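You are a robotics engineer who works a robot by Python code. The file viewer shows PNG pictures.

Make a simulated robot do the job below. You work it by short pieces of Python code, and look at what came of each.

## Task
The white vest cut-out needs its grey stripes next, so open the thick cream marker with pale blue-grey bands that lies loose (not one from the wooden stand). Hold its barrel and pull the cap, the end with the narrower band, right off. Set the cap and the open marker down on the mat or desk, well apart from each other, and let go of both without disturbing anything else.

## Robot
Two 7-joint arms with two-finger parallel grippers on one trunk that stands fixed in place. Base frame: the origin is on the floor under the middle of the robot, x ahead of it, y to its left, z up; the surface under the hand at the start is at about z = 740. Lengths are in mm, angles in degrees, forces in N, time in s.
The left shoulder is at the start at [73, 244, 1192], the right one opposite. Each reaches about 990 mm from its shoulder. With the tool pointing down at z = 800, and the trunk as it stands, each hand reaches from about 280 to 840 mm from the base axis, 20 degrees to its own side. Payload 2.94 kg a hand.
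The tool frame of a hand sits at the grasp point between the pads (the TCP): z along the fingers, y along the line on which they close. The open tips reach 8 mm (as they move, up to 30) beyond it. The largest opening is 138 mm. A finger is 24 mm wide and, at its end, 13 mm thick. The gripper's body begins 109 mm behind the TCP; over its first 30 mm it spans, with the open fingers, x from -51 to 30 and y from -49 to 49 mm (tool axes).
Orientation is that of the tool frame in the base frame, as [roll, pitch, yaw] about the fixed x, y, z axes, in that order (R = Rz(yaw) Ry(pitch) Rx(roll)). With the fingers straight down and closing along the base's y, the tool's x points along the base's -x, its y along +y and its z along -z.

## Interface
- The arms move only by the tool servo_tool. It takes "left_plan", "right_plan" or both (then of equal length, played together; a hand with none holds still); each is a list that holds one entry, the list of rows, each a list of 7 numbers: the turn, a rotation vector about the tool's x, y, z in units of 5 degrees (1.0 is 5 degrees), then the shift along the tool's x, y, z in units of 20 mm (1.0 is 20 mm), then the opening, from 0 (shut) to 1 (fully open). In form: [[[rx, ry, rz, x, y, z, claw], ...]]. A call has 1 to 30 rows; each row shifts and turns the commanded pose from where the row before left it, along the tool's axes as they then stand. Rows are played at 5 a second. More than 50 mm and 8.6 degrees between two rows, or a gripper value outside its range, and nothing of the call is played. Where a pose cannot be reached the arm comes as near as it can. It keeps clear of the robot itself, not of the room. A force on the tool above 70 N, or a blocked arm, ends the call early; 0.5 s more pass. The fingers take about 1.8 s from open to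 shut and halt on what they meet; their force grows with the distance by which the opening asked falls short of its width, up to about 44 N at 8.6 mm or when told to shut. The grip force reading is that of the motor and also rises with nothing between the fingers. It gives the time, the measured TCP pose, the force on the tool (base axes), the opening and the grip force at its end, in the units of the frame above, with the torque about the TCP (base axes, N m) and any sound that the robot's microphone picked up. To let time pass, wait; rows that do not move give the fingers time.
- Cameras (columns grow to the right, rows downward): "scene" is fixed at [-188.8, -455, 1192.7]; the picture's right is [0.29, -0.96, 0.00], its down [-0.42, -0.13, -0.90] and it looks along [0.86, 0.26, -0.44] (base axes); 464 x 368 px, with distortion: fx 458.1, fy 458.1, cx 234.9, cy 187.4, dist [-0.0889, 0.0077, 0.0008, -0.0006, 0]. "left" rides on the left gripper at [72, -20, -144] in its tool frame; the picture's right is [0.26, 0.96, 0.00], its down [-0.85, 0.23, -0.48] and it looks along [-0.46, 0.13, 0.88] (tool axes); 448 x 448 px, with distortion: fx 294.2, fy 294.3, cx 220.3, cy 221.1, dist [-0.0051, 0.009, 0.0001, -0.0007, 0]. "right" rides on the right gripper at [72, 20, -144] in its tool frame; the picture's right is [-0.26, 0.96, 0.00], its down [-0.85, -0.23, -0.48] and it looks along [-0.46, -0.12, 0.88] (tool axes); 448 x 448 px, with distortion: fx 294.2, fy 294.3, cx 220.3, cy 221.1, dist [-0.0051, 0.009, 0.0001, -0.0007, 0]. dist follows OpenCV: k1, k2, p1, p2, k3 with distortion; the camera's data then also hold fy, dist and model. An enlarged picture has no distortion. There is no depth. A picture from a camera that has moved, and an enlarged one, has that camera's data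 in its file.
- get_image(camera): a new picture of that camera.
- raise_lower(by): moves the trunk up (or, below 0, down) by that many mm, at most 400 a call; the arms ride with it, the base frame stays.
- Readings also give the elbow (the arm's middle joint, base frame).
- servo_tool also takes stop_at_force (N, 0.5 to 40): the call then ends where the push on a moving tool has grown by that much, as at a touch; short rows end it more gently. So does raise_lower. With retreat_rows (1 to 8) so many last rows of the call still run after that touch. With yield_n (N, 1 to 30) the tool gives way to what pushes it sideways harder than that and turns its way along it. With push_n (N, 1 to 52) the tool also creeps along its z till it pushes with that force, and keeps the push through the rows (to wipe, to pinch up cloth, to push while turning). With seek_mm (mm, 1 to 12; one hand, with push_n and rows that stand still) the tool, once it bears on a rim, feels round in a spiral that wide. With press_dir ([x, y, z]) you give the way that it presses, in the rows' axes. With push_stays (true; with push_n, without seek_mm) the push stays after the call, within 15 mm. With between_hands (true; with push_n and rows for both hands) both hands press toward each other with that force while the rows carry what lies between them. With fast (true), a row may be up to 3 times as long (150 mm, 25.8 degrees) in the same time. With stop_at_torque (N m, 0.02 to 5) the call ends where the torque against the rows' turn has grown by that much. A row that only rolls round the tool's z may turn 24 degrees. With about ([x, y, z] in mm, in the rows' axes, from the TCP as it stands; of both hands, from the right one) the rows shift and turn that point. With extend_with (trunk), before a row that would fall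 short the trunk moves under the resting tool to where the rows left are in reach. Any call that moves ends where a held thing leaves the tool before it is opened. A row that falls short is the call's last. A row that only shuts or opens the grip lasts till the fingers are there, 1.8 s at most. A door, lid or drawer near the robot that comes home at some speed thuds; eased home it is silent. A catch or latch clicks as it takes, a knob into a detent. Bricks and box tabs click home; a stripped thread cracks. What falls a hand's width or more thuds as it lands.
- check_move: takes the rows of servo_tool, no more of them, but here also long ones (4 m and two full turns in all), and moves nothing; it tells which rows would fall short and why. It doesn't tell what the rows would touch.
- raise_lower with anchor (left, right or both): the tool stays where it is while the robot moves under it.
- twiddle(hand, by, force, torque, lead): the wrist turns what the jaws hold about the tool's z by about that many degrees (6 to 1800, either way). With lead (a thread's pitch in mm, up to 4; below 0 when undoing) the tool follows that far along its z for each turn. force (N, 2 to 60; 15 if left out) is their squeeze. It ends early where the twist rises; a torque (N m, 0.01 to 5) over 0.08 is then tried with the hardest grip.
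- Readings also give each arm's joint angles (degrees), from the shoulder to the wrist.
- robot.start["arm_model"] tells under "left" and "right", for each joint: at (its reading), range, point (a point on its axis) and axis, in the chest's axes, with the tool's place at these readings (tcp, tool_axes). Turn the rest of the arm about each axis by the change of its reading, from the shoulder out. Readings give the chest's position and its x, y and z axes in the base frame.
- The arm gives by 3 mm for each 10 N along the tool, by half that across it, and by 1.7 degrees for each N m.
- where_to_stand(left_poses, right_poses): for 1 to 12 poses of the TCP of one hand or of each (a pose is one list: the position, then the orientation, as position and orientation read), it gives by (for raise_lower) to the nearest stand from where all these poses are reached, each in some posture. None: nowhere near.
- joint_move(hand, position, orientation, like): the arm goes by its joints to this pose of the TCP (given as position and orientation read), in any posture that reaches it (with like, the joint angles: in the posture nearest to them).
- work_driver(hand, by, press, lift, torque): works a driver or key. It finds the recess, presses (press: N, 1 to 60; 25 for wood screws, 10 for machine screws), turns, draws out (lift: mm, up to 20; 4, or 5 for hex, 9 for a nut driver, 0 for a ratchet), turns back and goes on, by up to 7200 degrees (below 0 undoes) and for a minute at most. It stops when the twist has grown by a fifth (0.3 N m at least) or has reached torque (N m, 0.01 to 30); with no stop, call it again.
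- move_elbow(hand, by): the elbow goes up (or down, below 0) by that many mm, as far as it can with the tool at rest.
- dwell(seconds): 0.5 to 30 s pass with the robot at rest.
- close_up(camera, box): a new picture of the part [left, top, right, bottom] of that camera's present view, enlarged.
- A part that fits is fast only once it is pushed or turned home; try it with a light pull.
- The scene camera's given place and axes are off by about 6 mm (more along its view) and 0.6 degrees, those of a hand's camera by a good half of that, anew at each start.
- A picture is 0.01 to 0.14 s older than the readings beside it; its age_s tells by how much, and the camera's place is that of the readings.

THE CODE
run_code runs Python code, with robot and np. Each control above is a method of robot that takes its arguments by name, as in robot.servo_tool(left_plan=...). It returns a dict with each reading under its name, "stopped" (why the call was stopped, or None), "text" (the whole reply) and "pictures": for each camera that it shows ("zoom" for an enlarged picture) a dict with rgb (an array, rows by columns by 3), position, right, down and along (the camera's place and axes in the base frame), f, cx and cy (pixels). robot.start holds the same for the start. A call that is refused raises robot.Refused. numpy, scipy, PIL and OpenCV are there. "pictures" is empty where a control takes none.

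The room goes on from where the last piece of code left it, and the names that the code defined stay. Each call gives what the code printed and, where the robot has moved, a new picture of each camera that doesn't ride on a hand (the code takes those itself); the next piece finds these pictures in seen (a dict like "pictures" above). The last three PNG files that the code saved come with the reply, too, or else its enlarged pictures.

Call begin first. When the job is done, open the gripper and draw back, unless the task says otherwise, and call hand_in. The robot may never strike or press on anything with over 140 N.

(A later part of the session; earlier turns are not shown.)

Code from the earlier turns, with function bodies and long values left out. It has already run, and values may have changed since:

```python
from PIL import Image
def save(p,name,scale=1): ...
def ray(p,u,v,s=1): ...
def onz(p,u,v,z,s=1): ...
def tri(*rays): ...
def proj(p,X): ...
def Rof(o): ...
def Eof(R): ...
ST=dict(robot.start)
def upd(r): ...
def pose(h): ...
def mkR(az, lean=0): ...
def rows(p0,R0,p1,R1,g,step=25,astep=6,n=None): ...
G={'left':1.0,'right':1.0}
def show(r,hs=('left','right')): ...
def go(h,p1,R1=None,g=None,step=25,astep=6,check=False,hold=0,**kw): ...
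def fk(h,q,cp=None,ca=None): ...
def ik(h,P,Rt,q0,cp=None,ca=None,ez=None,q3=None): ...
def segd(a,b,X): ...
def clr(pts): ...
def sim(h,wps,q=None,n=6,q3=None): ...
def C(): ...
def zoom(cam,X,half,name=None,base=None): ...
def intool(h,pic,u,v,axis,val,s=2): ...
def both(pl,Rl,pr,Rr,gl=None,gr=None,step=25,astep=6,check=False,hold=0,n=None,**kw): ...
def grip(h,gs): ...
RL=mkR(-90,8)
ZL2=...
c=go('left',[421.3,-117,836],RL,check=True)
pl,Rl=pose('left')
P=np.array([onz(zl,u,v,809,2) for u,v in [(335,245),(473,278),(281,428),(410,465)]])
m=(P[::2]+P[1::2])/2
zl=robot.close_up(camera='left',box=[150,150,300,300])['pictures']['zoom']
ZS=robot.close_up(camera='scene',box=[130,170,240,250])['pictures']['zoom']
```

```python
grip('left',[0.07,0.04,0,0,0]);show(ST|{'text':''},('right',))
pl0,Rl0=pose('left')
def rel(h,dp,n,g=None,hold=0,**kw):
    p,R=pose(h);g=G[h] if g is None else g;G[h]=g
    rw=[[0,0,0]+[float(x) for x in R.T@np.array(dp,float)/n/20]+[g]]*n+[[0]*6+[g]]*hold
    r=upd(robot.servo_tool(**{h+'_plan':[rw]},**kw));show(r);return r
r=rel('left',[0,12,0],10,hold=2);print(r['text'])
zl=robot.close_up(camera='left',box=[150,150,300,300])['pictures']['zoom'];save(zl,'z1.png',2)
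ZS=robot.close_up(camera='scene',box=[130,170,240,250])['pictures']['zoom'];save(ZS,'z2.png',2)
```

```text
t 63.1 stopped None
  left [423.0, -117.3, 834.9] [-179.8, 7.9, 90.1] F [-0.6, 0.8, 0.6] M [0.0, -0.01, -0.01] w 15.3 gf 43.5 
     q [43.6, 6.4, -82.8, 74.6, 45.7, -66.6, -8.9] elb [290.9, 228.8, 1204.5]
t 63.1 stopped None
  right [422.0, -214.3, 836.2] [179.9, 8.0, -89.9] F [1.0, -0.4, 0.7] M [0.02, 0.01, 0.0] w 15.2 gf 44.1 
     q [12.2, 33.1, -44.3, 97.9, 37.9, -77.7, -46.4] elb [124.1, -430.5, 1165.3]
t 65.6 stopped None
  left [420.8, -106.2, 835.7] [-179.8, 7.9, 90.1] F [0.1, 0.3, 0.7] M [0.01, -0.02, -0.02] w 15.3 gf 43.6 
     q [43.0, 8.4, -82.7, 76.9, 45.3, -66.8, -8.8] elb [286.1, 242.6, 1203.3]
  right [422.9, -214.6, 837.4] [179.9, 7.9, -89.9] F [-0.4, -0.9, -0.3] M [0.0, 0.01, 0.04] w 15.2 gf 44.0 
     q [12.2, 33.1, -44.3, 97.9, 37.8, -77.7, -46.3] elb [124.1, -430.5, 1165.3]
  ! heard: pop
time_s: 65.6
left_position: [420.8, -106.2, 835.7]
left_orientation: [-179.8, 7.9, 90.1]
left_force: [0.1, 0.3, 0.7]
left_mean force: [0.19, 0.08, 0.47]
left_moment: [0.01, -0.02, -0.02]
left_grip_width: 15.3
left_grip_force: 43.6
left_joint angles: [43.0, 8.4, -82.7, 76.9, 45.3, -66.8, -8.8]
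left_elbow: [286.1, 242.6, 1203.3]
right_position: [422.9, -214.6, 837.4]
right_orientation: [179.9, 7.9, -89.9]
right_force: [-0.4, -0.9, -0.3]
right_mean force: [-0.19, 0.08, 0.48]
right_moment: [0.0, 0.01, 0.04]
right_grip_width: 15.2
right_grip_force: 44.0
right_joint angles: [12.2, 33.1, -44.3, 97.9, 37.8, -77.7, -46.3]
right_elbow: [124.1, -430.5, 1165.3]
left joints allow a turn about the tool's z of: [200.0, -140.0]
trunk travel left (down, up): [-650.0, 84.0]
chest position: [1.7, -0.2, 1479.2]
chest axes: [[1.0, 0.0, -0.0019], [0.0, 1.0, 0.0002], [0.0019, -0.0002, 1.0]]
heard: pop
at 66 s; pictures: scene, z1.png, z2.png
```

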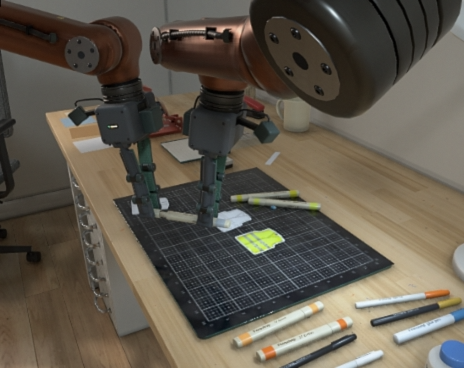

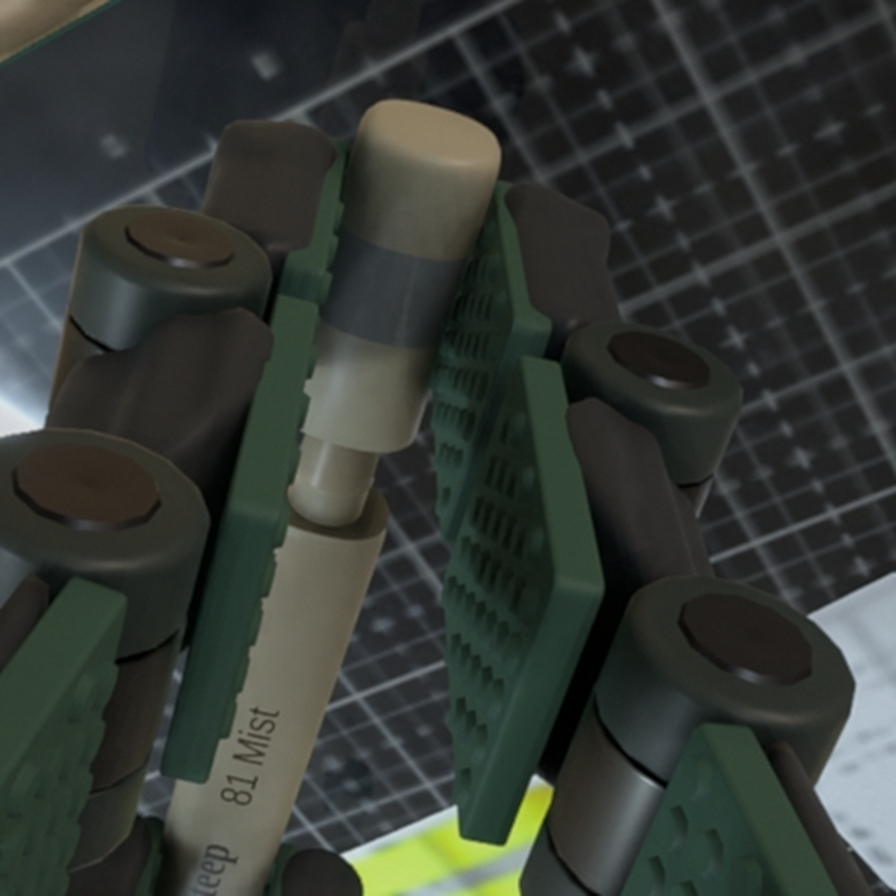

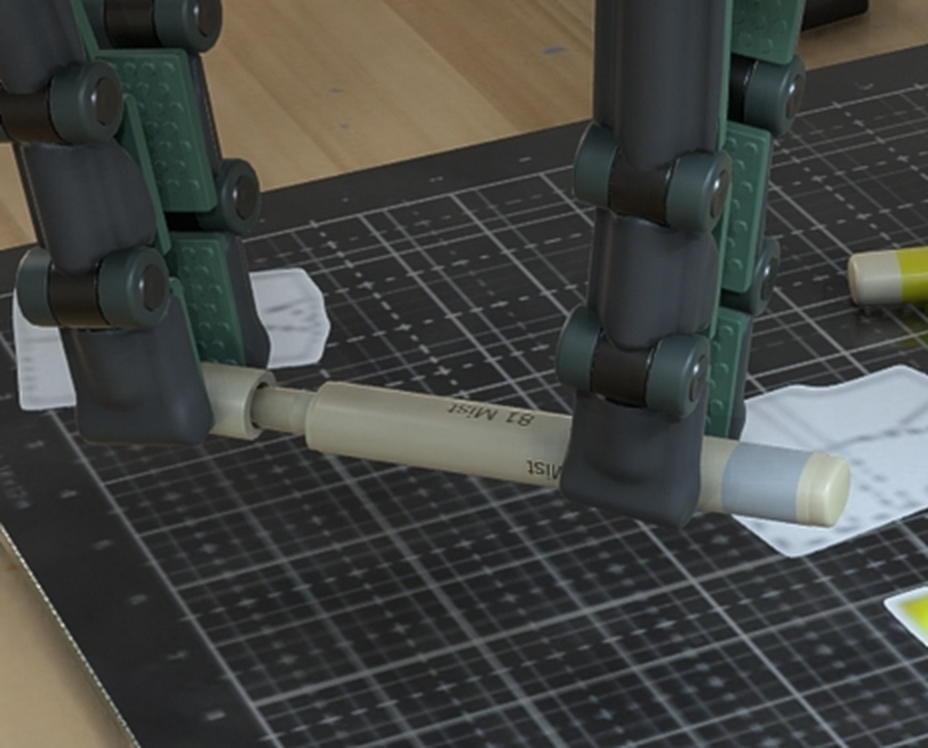

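```python
r=rel('left',[0,38,0],12,hold=1)
zl=robot.close_up(camera='left',box=[130,150,310,330])['pictures']['zoom'];save(zl,'z1.png',2)
ZS=robot.close_up(camera='scene',box=[105,165,240,255])['pictures']['zoom'];save(ZS,'z2.png',2)
```

```text
t 68.5 stopped None
  left [422.5, -67.1, 834.6] [-179.8, 7.9, 90.1] F [0.1, 0.5, -0.3] M [-0.01, 0.01, -0.04] w 15.3 gf 43.8 
     q [41.6, 13.6, -82.2, 81.8, 44.8, -66.8, -9.5] elb [285.2, 276.9, 1202.7]
  right [422.9, -214.4, 837.5] [179.9, 7.9, -89.9] F [-0.9, 0.2, -0.6] M [-0.06, -0.01, 0.01] w 15.2 gf 43.6 
     q [12.2, 33.1, -44.4, 97.9, 37.8, -77.7, -46.3] elb [124.1, -430.5, 1165.3]
at 68 s; pictures: scene, z1.png, z2.png
```

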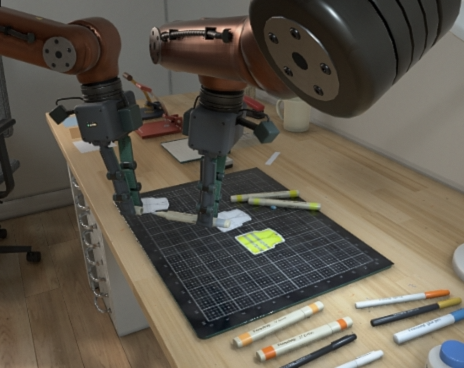

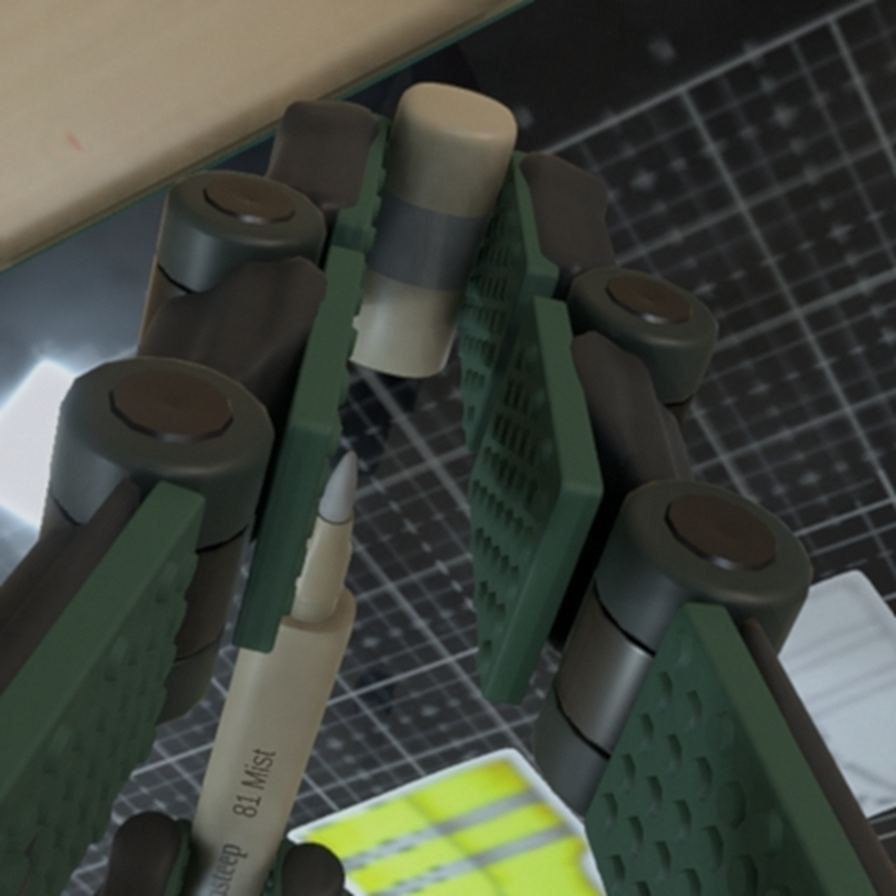

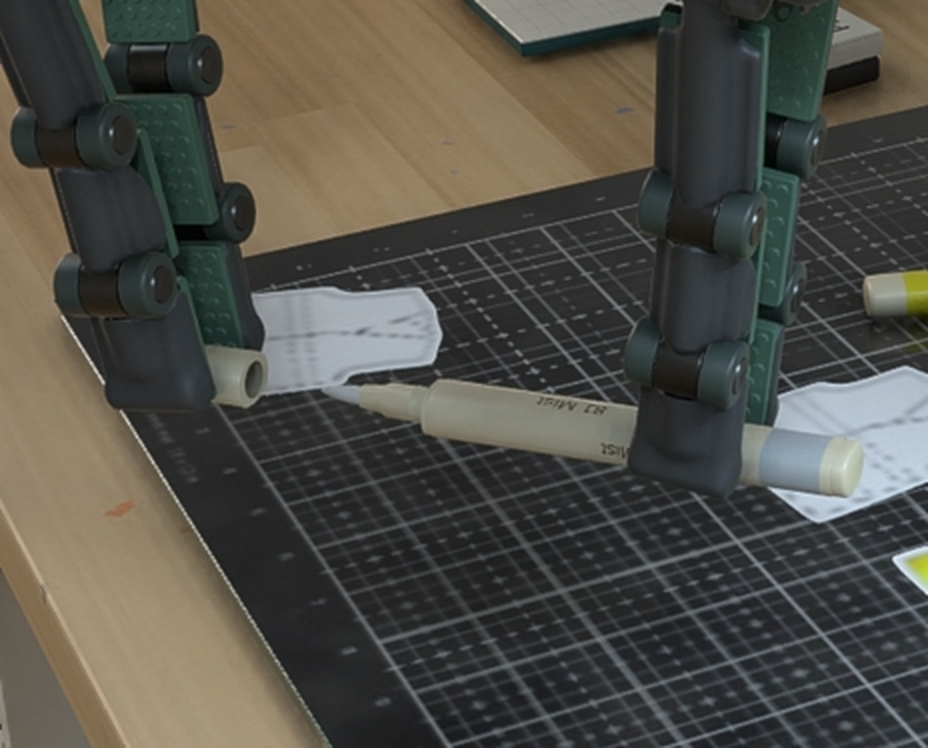

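```python
go('right',[405,-255,835],mkR(55,8),step=18,astep=5);c=C()
if c>165: go('right',[388,-305,835],mkR(20,8),step=18,astep=5);c=C()
if c>165: go('right',[378,-347,835],mkR(-14.8,8),step=18,astep=5);c=C()
go('left',[465,-110,825],RL,step=12)
go('left',[465,-110,790],RL,step=8,hold=1)
zl=robot.get_image(camera='left')['pictures']['left'];save(zl,'z1.png',2)
```

```text
t 70.5 stopped None
  right [405.0, -254.5, 834.4] [179.9, 8.1, -124.7] F [0.1, 0.1, -0.6] M [-0.03, -0.01, -0.04] w 15.2 gf 44.1 
     q [1.9, 29.8, -33.8, 101.4, 28.4, -78.1, -20.1] elb [61.4, -421.3, 1147.1]
   lamp clearance 225
t 73.3 stopped None
  right [389.0, -305.5, 833.8] [-179.7, 8.0, -160.3] F [0.1, 1.1, 0.5] M [0.05, 0.02, 0.0] w 15.2 gf 43.7 
     q [-5.7, 24.1, -23.3, 103.0, 18.6, -79.8, 5.1] elb [10.2, -389.4, 1131.8]
   lamp clearance 228
t 75.2 stopped None
  right [378.3, -347.7, 835.0] [179.6, 8.1, 165.5] F [0.4, 0.4, -0.7] M [0.01, 0.02, -0.01] w 15.2 gf 43.9 
     q [-8.8, 16.3, -13.0, 102.0, 10.5, -82.4, 27.8] elb [-11.3, -347.8, 1120.3]
   lamp clearance 218
t 77.0 stopped None
  left [463.8, -110.6, 827.4] [-179.8, 7.9, 90.1] F [0.6, -0.6, 0.6] M [0.01, 0.0, -0.01] w 15.3 gf 43.8 
     q [45.9, 4.3, -81.0, 65.3, 50.0, -63.4, -15.9] elb [297.6, 208.5, 1217.8]
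t 78.5 stopped None
  left [464.7, -109.4, 789.0] [179.7, 8.2, 90.1] F [0.3, 0.1, -0.8] M [-0.04, 0.0, -0.05] w 15.3 gf 44.1 
     q [44.4, 0.4, -82.3, 55.5, 50.3, -57.7, -19.9] elb [282.4, 186.7, 1210.4]
at 79 s; pictures: scene, z1.png
```

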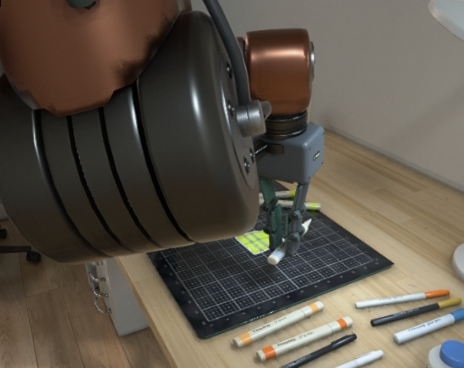

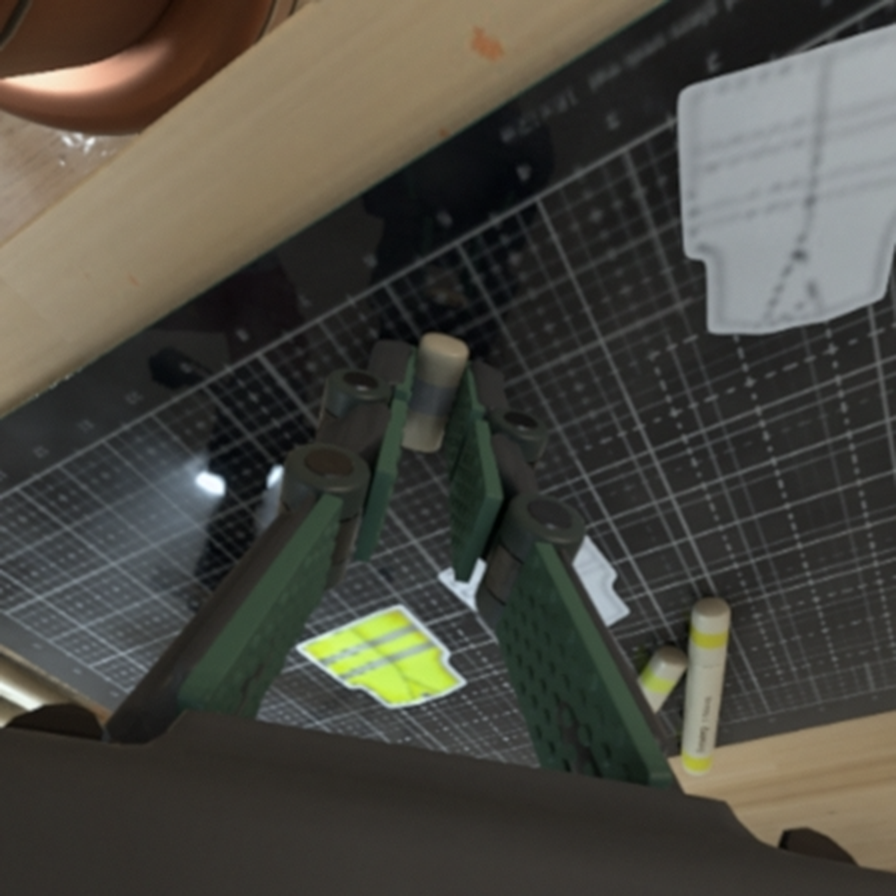

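```python
r=rel('left',[0,0,-16],12,stop_at_force=2.5)
r=upd(robot.dwell(seconds=0.6));print(r['left_position'],r['left_force'])
zl=robot.close_up(camera='left',box=[150,130,300,280])['pictures']['zoom'];save(zl,'z1.png',2)
```

```text
t 81.3 stopped stopped in row 11 (left hand): the force on the tool changed by as much as was asked; the commanded pose now lies on the row's line, as far along as the tool got
  left [467.0, -109.8, 776.3] [179.7, 8.2, 90.1] F [0.0, 1.1, 1.0] M [-0.03, 0.0, -0.01] w 15.3 gf 44.0 
     q [44.1, -1.4, -82.6, 51.7, 51.0, -55.9, -21.6] elb [279.0, 176.3, 1206.2]
  right [377.6, -347.6, 834.7] [179.5, 8.1, 165.3] F [-0.4, 0.1, -0.6] M [0.01, 0.03, 0.04] w 15.2 gf 43.7 
     q [-8.9, 16.2, -12.9, 102.1, 10.5, -82.4, 27.9] elb [-11.8, -346.0, 1122.0]
[467.0, -109.8, 776.4] [0.4, -0.1, 0.7]
at 82 s; pictures: scene, z1.png
```

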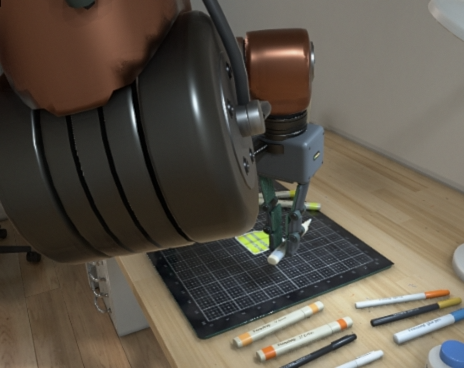

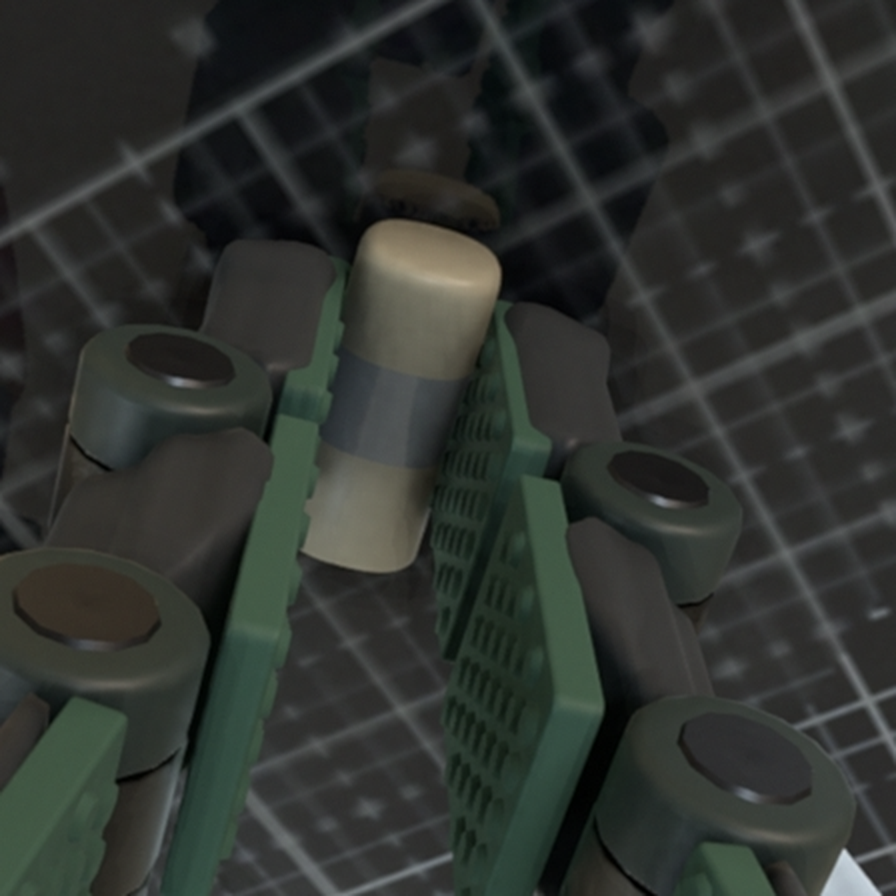

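```python
grip('left',[0.05,0.08,0.11,0.14,0.17,0.2,0.23,0.25,0.25])
zl=robot.close_up(camera='left',box=[150,130,300,280])['pictures']['zoom'];save(zl,'z1.png',2)
rel('left',[0,0,25],5)
rel('left',[0,0,75],5,hold=1)
L5=robot.get_image(camera='left')['pictures']['left'];save(L5,'left.png',2)
R5=robot.get_image(camera='right')['pictures']['right'];save(R5,'right.png',2)
```

```text
t 84.7 stopped None
  left [467.1, -109.7, 776.8] [179.8, 8.1, 90.1] F [-0.9, -0.4, 0.7] M [0.02, 0.0, 0.02] w 37.1 gf 0.4 
     q [44.1, -1.5, -82.5, 51.5, 51.1, -56.1, -21.7] elb [279.0, 176.3, 1206.2]
t 86.1 stopped None
  left [466.3, -110.4, 802.6] [179.7, 8.1, 90.1] F [1.0, -0.7, -0.9] M [-0.02, -0.03, 0.0] w 34.9 gf 0.0 
     q [44.6, 1.6, -81.5, 59.0, 49.6, -59.8, -18.6] elb [285.3, 194.4, 1208.6]
  right [377.7, -347.5, 834.7] [179.5, 8.1, 165.3] F [0.6, 0.3, 0.4] M [0.01, 0.0, -0.01] w 15.2 gf 43.7 
     q [-8.9, 16.2, -12.9, 102.1, 10.5, -82.4, 27.9] elb [-11.8, -346.0, 1122.0]
t 87.6 stopped None
  left [467.6, -108.5, 876.0] [179.7, 8.2, 90.1] F [-0.2, -0.3, 0.6] M [-0.01, 0.0, -0.02] w 34.9 gf 0.0 
     q [46.9, 8.2, -77.9, 75.5, 49.0, -69.8, -12.7] elb [308.3, 232.2, 1227.1]
  right [377.7, -347.6, 834.7] [179.5, 8.1, 165.3] F [0.5, 0.1, -0.6] M [0.0, -0.01, 0.02] w 15.2 gf 44.0 
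     q [-8.9, 16.2, -12.9, 102.1, 10.5, -82.4, 27.9] elb [-11.8, -346.0, 1122.0]
at 88 s; pictures: scene, z1.png, left.png, right.png
```

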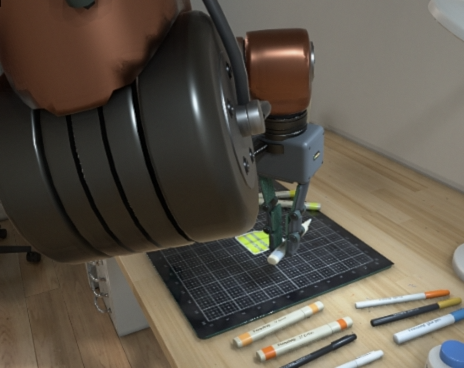

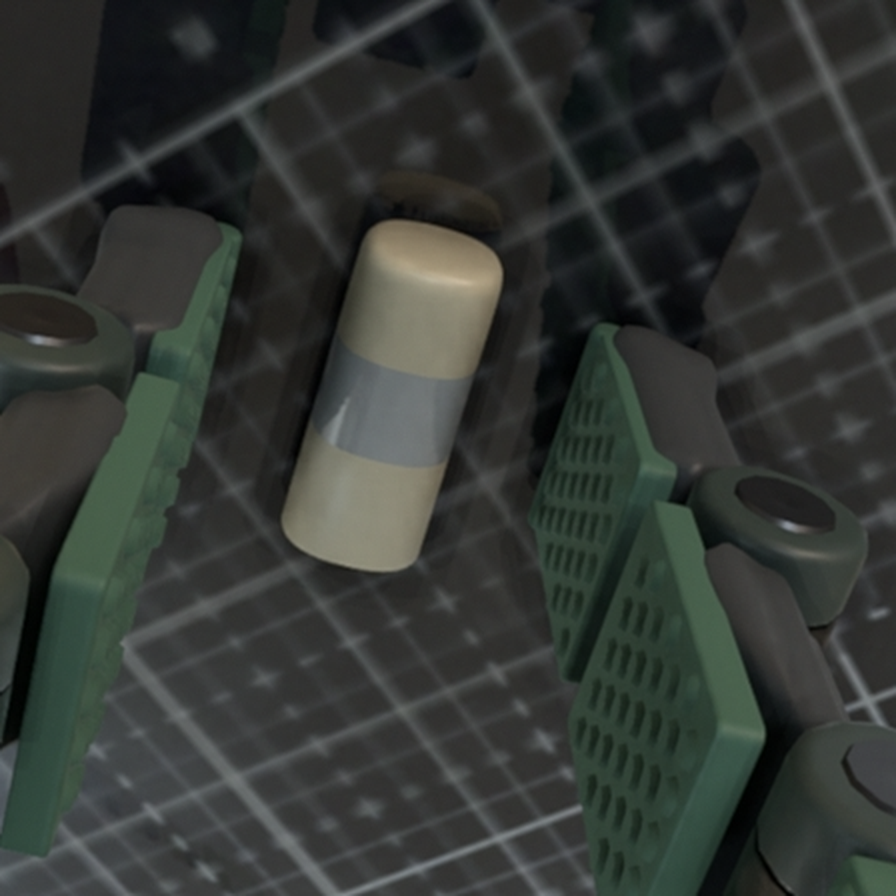

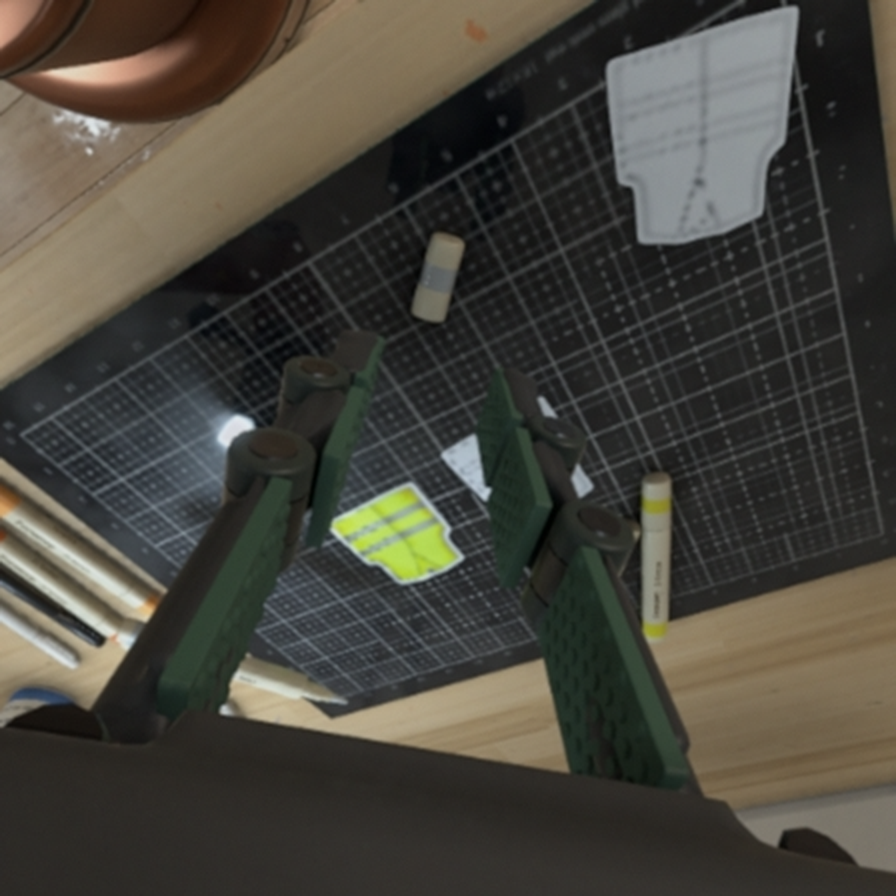

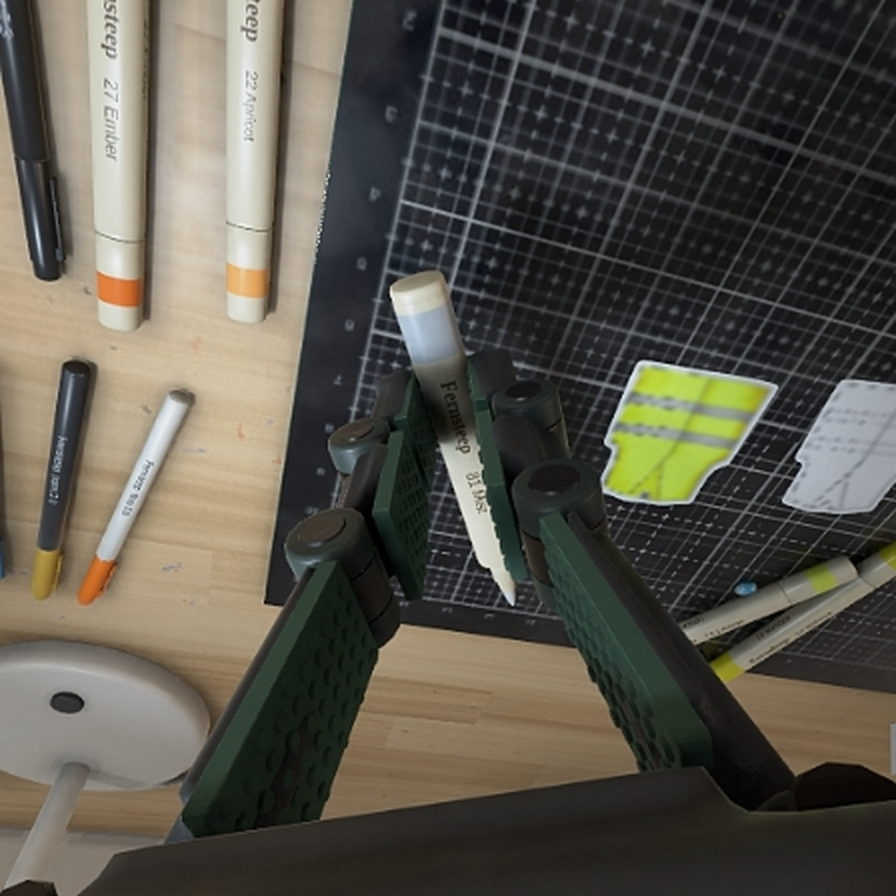

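```python
go('left',[470,0,980],mkR(-90,15),step=20)
go('right',[378,-350,789],mkR(-14.8,8),step=8,hold=1);C()
r=rel('right',[0,0,-15],12,stop_at_force=2.5)
r=upd(robot.dwell(seconds=0.6));print(r['right_position'],r['right_force'],r['right_moment'])
Z8=zoom('right',[410,-358,753],110,'z1.png')
z=robot.close_up(camera='scene',box=[250,215,345,305])['pictures']['zoom'];save(z,'z2.png',2)
```

```text
t 89.8 stopped None
  left [467.9, 1.0, 980.1] [-179.8, 15.0, 90.2] F [-0.1, 0.1, -0.2] M [0.03, -0.03, 0.02] w 34.9 gf 0.1 
     q [45.2, 31.6, -69.5, 105.2, 55.9, -73.8, -13.0] elb [306.5, 385.2, 1264.3]
t 91.5 stopped None
  right [379.0, -350.7, 791.3] [-179.9, 8.2, 165.4] F [-0.3, -0.4, 0.3] M [-0.03, -0.01, 0.02] w 15.2 gf 44.2 
     q [-7.9, 15.4, -13.9, 93.8, 9.4, -75.3, 27.6] elb [-2.4, -339.7, 1114.4]
   lamp clearance 233
t 94.4 stopped stopped in row 12 (right hand): the force on the tool changed by as much as was asked; the commanded pose now lies on the row's line, as far along as the tool got
  left [468.0, 1.3, 980.0] [-179.7, 14.9, 90.2] F [-0.6, 0.1, -0.5] M [0.03, 0.0, -0.01] w 34.9 gf 0.0 
     q [45.2, 31.5, -69.5, 105.1, 56.0, -73.9, -13.0] elb [307.5, 381.8, 1263.7]
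  right [377.9, -349.1, 777.7] [-179.9, 8.2, 165.4] F [0.3, 0.0, 1.2] M [-0.01, 0.02, -0.01] w 15.2 gf 43.9 
     q [-7.5, 15.2, -14.1, 91.4, 9.3, -73.3, 27.5] elb [-3.5, -339.7, 1114.5]
[377.7, -350.4, 777.6] [0.8, 1.1, 1.7] [-0.01, 0.02, -0.02]
at 95 s; pictures: scene, z1.png, z2.png
```

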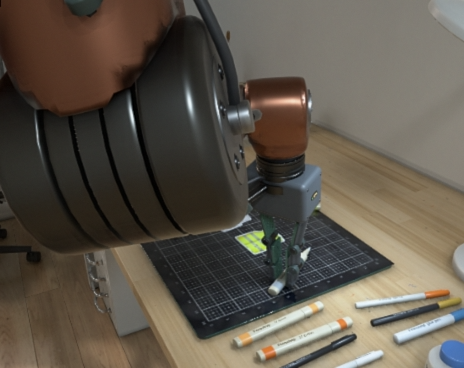

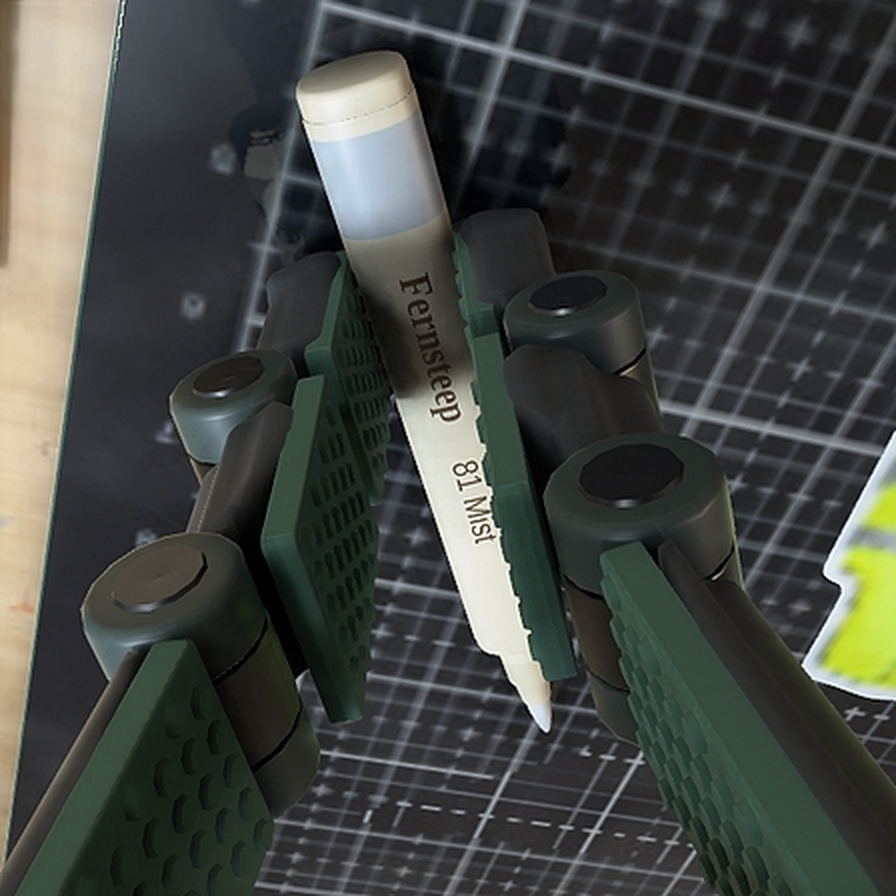

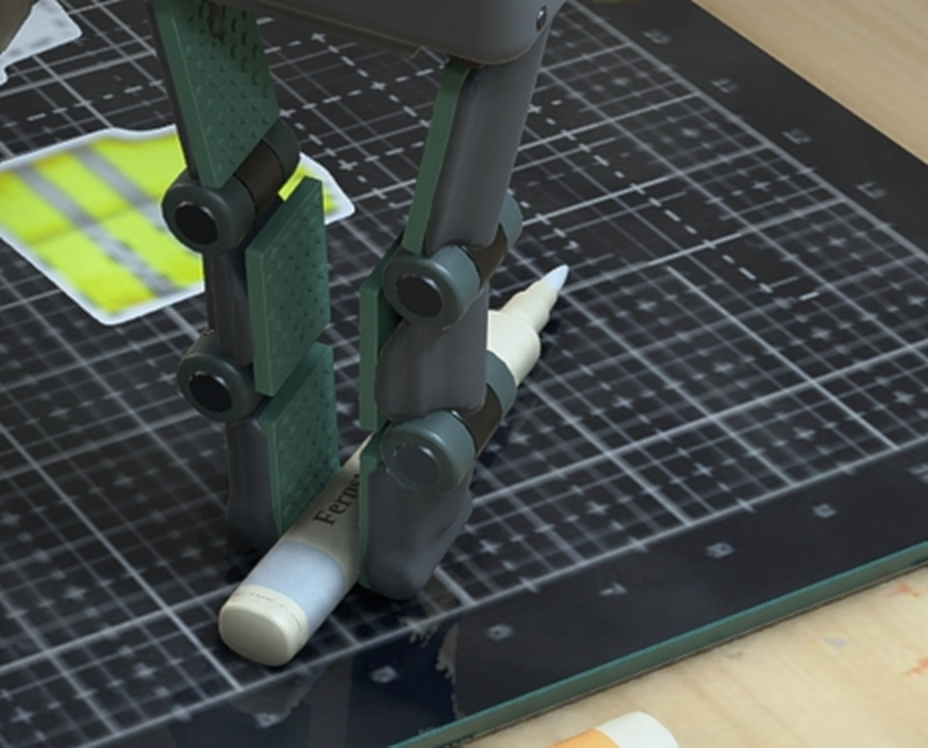

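```python
grip('right',[0.05,0.08,0.11,0.14,0.17,0.2,0.23,0.25,0.25])
rel('right',[0,0,25],5)
rel('right',[0,0,70],5,hold=1);C()
R5=robot.get_image(camera='right')['pictures']['right'];save(R5,'right.png',2)
sim('right',[([385,-300,960],mkR(-14.8,8))],n=4);
```

```text
t 97.3 stopped None
  right [378.2, -350.7, 777.6] [180.0, 8.1, 165.4] F [0.0, 0.2, 0.1] M [0.03, -0.01, 0.02] w 34.6 gf 0.3 
     q [-7.4, 15.2, -14.1, 91.4, 9.4, -73.4, 27.5] elb [-0.1, -337.9, 1117.7]
t 98.8 stopped None
  left [468.1, 1.2, 980.1] [-179.7, 14.9, 90.2] F [0.4, -0.1, 0.1] M [0.01, 0.01, 0.01] w 34.9 gf 0.1 
     q [45.2, 31.5, -69.5, 105.1, 56.0, -73.9, -13.0] elb [307.5, 381.8, 1263.7]
  right [377.4, -348.7, 803.2] [180.0, 8.1, 165.4] F [0.2, -0.5, 0.5] M [0.0, -0.02, 0.01] w 34.6 gf 0.2 
     q [-8.3, 15.6, -13.5, 96.4, 9.6, -77.5, 27.6] elb [-4.9, -341.0, 1119.1]
t 100.3 stopped None
  left [468.1, 1.2, 980.1] [-179.7, 14.9, 90.2] F [0.3, 0.1, 0.3] M [0.0, 0.0, 0.02] w 34.9 gf 0.0 
     q [45.2, 31.5, -69.5, 105.1, 56.0, -73.9, -13.0] elb [307.5, 381.8, 1263.7]
  right [378.9, -350.8, 874.3] [-179.9, 8.1, 165.4] F [0.8, -0.5, -0.2] M [0.0, -0.01, -0.02] w 34.6 gf 0.0 
     q [-9.0, 16.8, -11.6, 108.3, 10.9, -88.7, 27.9] elb [-9.3, -351.9, 1118.2]
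   lamp clearance 208
   [ 380. -339.  895.] [ -8.  16. -12. 112.  10. -93.  29.] 0.0 [  -7. -346. 1118.] 219
   [ 382. -326.  917.] [ -8.  15. -13. 115.  10. -97.  30.] 0.0 [  -2. -342. 1116.] 232
   [ 383. -313.  938.] [  -7.   15.  -14.  118.    9. -101.   31.] 0.0 [   5. -336. 1115.] 245
   [ 385. -300.  960.] [  -5.   14.  -14.  120.    8. -105.   32.] 0.0 [  13. -330. 1113.] 258
at 100 s; pictures: scene, right.png
```

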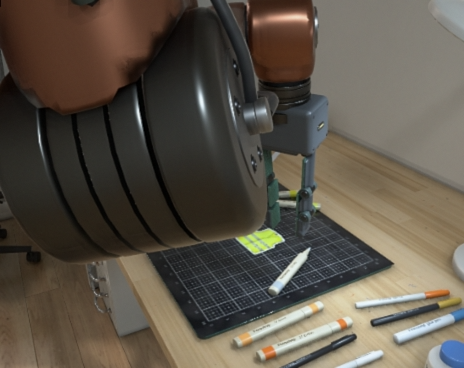

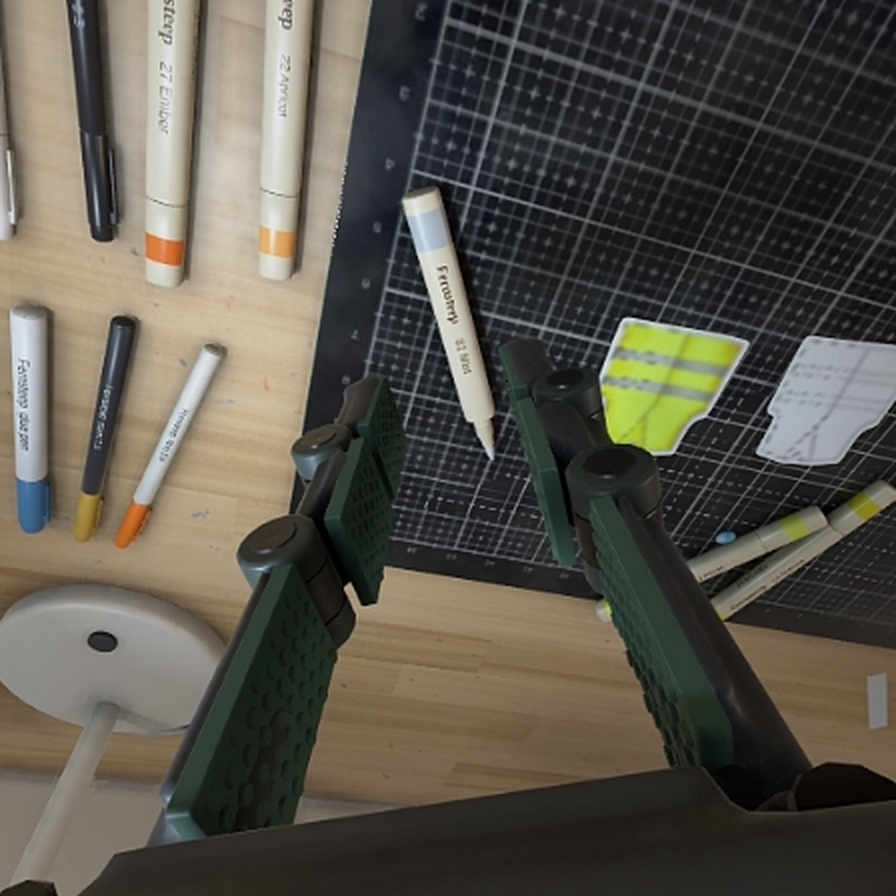

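```python
go('right',[385,-300,960],mkR(-14.8,8),step=15);C()
both([470,20,1000],mkR(-90,20),pose('right')[0],pose('right')[1],gl=1.0,gr=1.0,n=5,hold=5)
r=upd(robot.raise_lower(by=75));show(r);C()
robot.dwell(seconds=2)
R6=robot.get_image(camera='right')['pictures']['right'];save(R6,'right.png',2)
L6=robot.get_image(camera='left')['pictures']['left'];save(L6,'left.png',2)
S6=robot.get_image(camera='scene')['pictures']['scene']
Image.fromarray(np.hstack([robot.start['pictures']['scene']['rgb'],S6['rgb']]).astype('uint8')).resize((1392,552)).save('cmp.png')
```

```text
t 102.2 stopped None
  right [384.8, -298.8, 960.5] [-179.9, 7.8, 164.9] F [-0.9, 0.4, 0.2] M [0.02, -0.01, -0.03] w 34.6 gf 0.0 
     q [-5.3, 13.4, -14.4, 120.4, 7.9, -104.9, 32.6] elb [14.2, -328.6, 1111.1]
   lamp clearance 260
t 104.3 stopped None
  left [471.1, 18.6, 1001.3] [179.8, 19.7, 90.0] F [0.0, 0.1, -0.1] M [-0.03, -0.02, -0.02] w 138.2 gf 0.1 
     q [43.2, 36.7, -66.2, 109.5, 58.6, -70.6, -15.8] elb [292.6, 414.7, 1269.4]
  right [384.7, -299.2, 960.0] [-180.0, 7.8, 164.8] F [0.3, 0.2, -0.9] M [-0.01, -0.01, -0.03] w 137.4 gf 0.0 
     q [-5.2, 13.4, -14.3, 120.3, 7.9, -104.9, 32.7] elb [17.0, -328.1, 1113.0]
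t 105.7 stopped None
  left [470.2, 18.6, 1075.5] [179.9, 19.7, 90.0] F [-1.0, -0.7, 0.0] M [0.01, 0.02, -0.01] w 138.2 gf 0.1 
     q [42.7, 36.3, -65.8, 109.2, 58.4, -70.9, -16.2] elb [292.7, 415.5, 1343.5]
  right [385.6, -298.1, 1034.2] [-180.0, 7.8, 164.8] F [-0.3, 0.6, 0.6] M [-0.01, 0.01, 0.0] w 137.4 gf 0.0 
     q [-5.4, 8.7, -11.3, 119.3, 4.2, -105.5, 27.6] elb [14.2, -299.9, 1183.8]
   lamp clearance 275
at 108 s; pictures: scene, right.png, left.png, cmp.png
```

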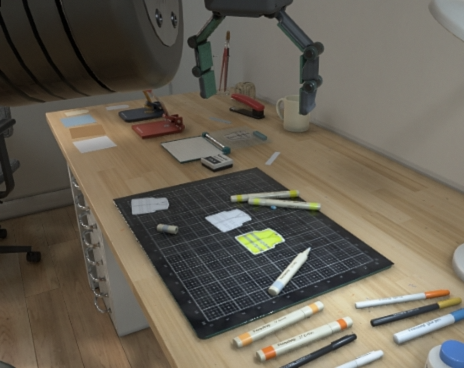

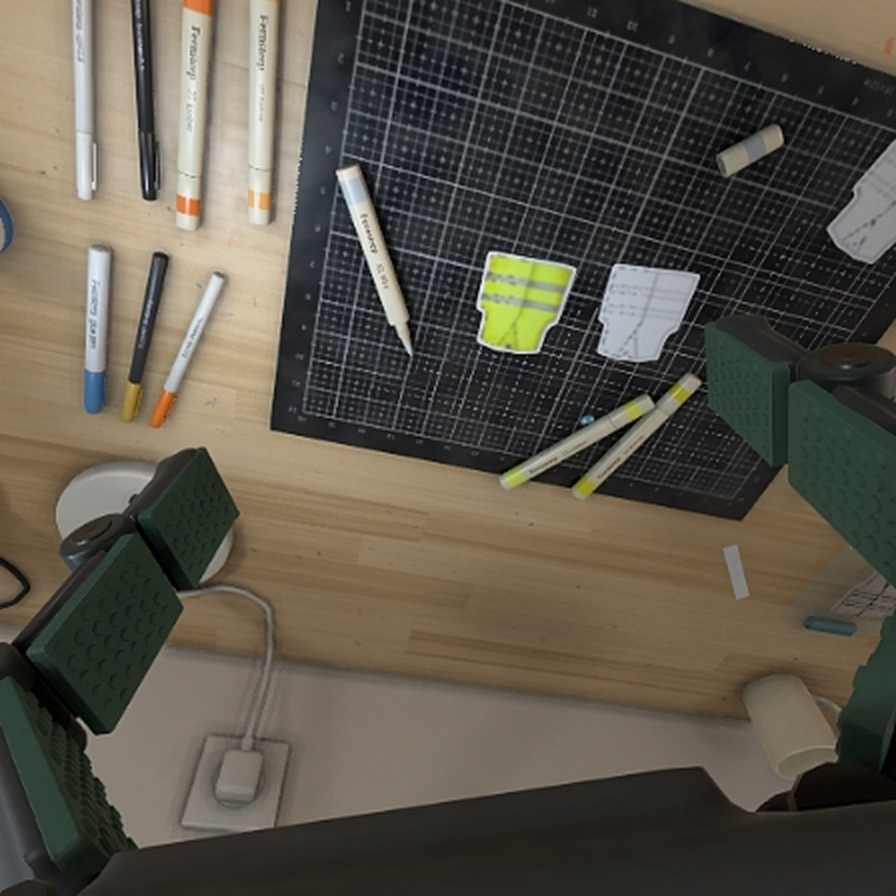

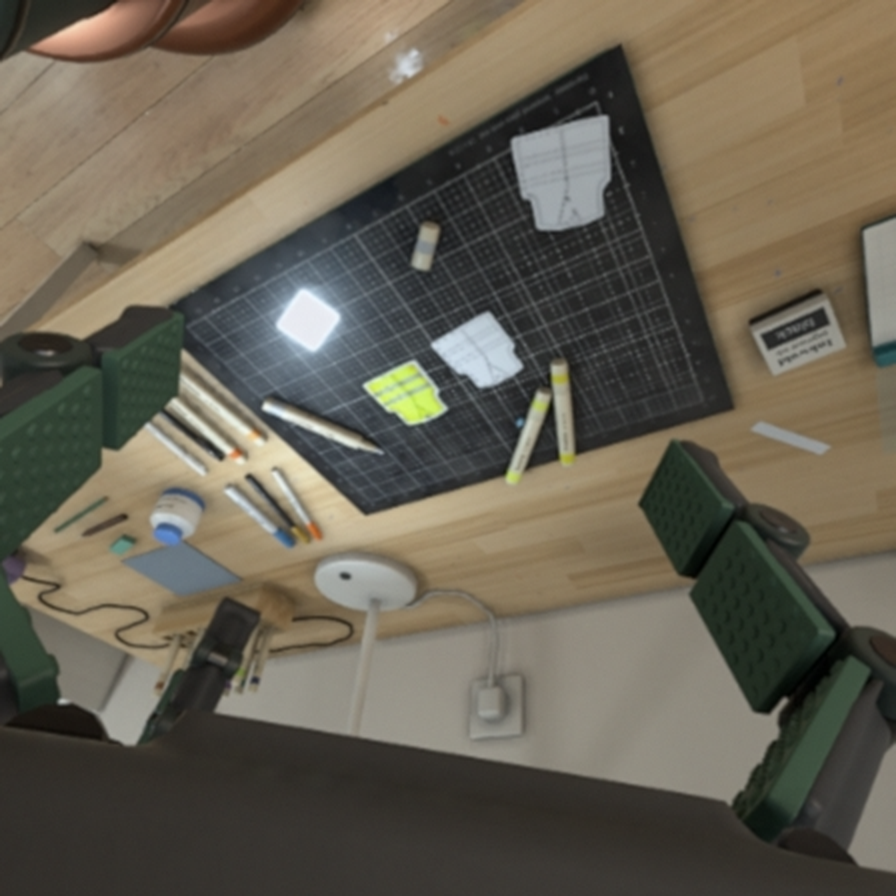

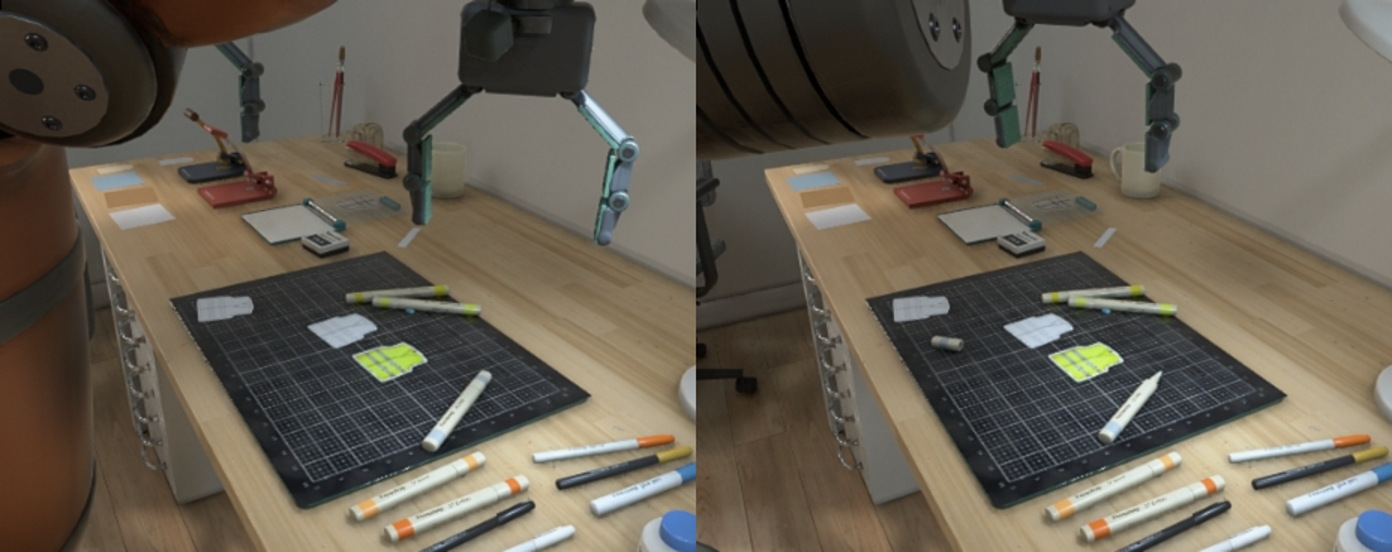

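Request:
hand_in()

```text
Handed in.
```

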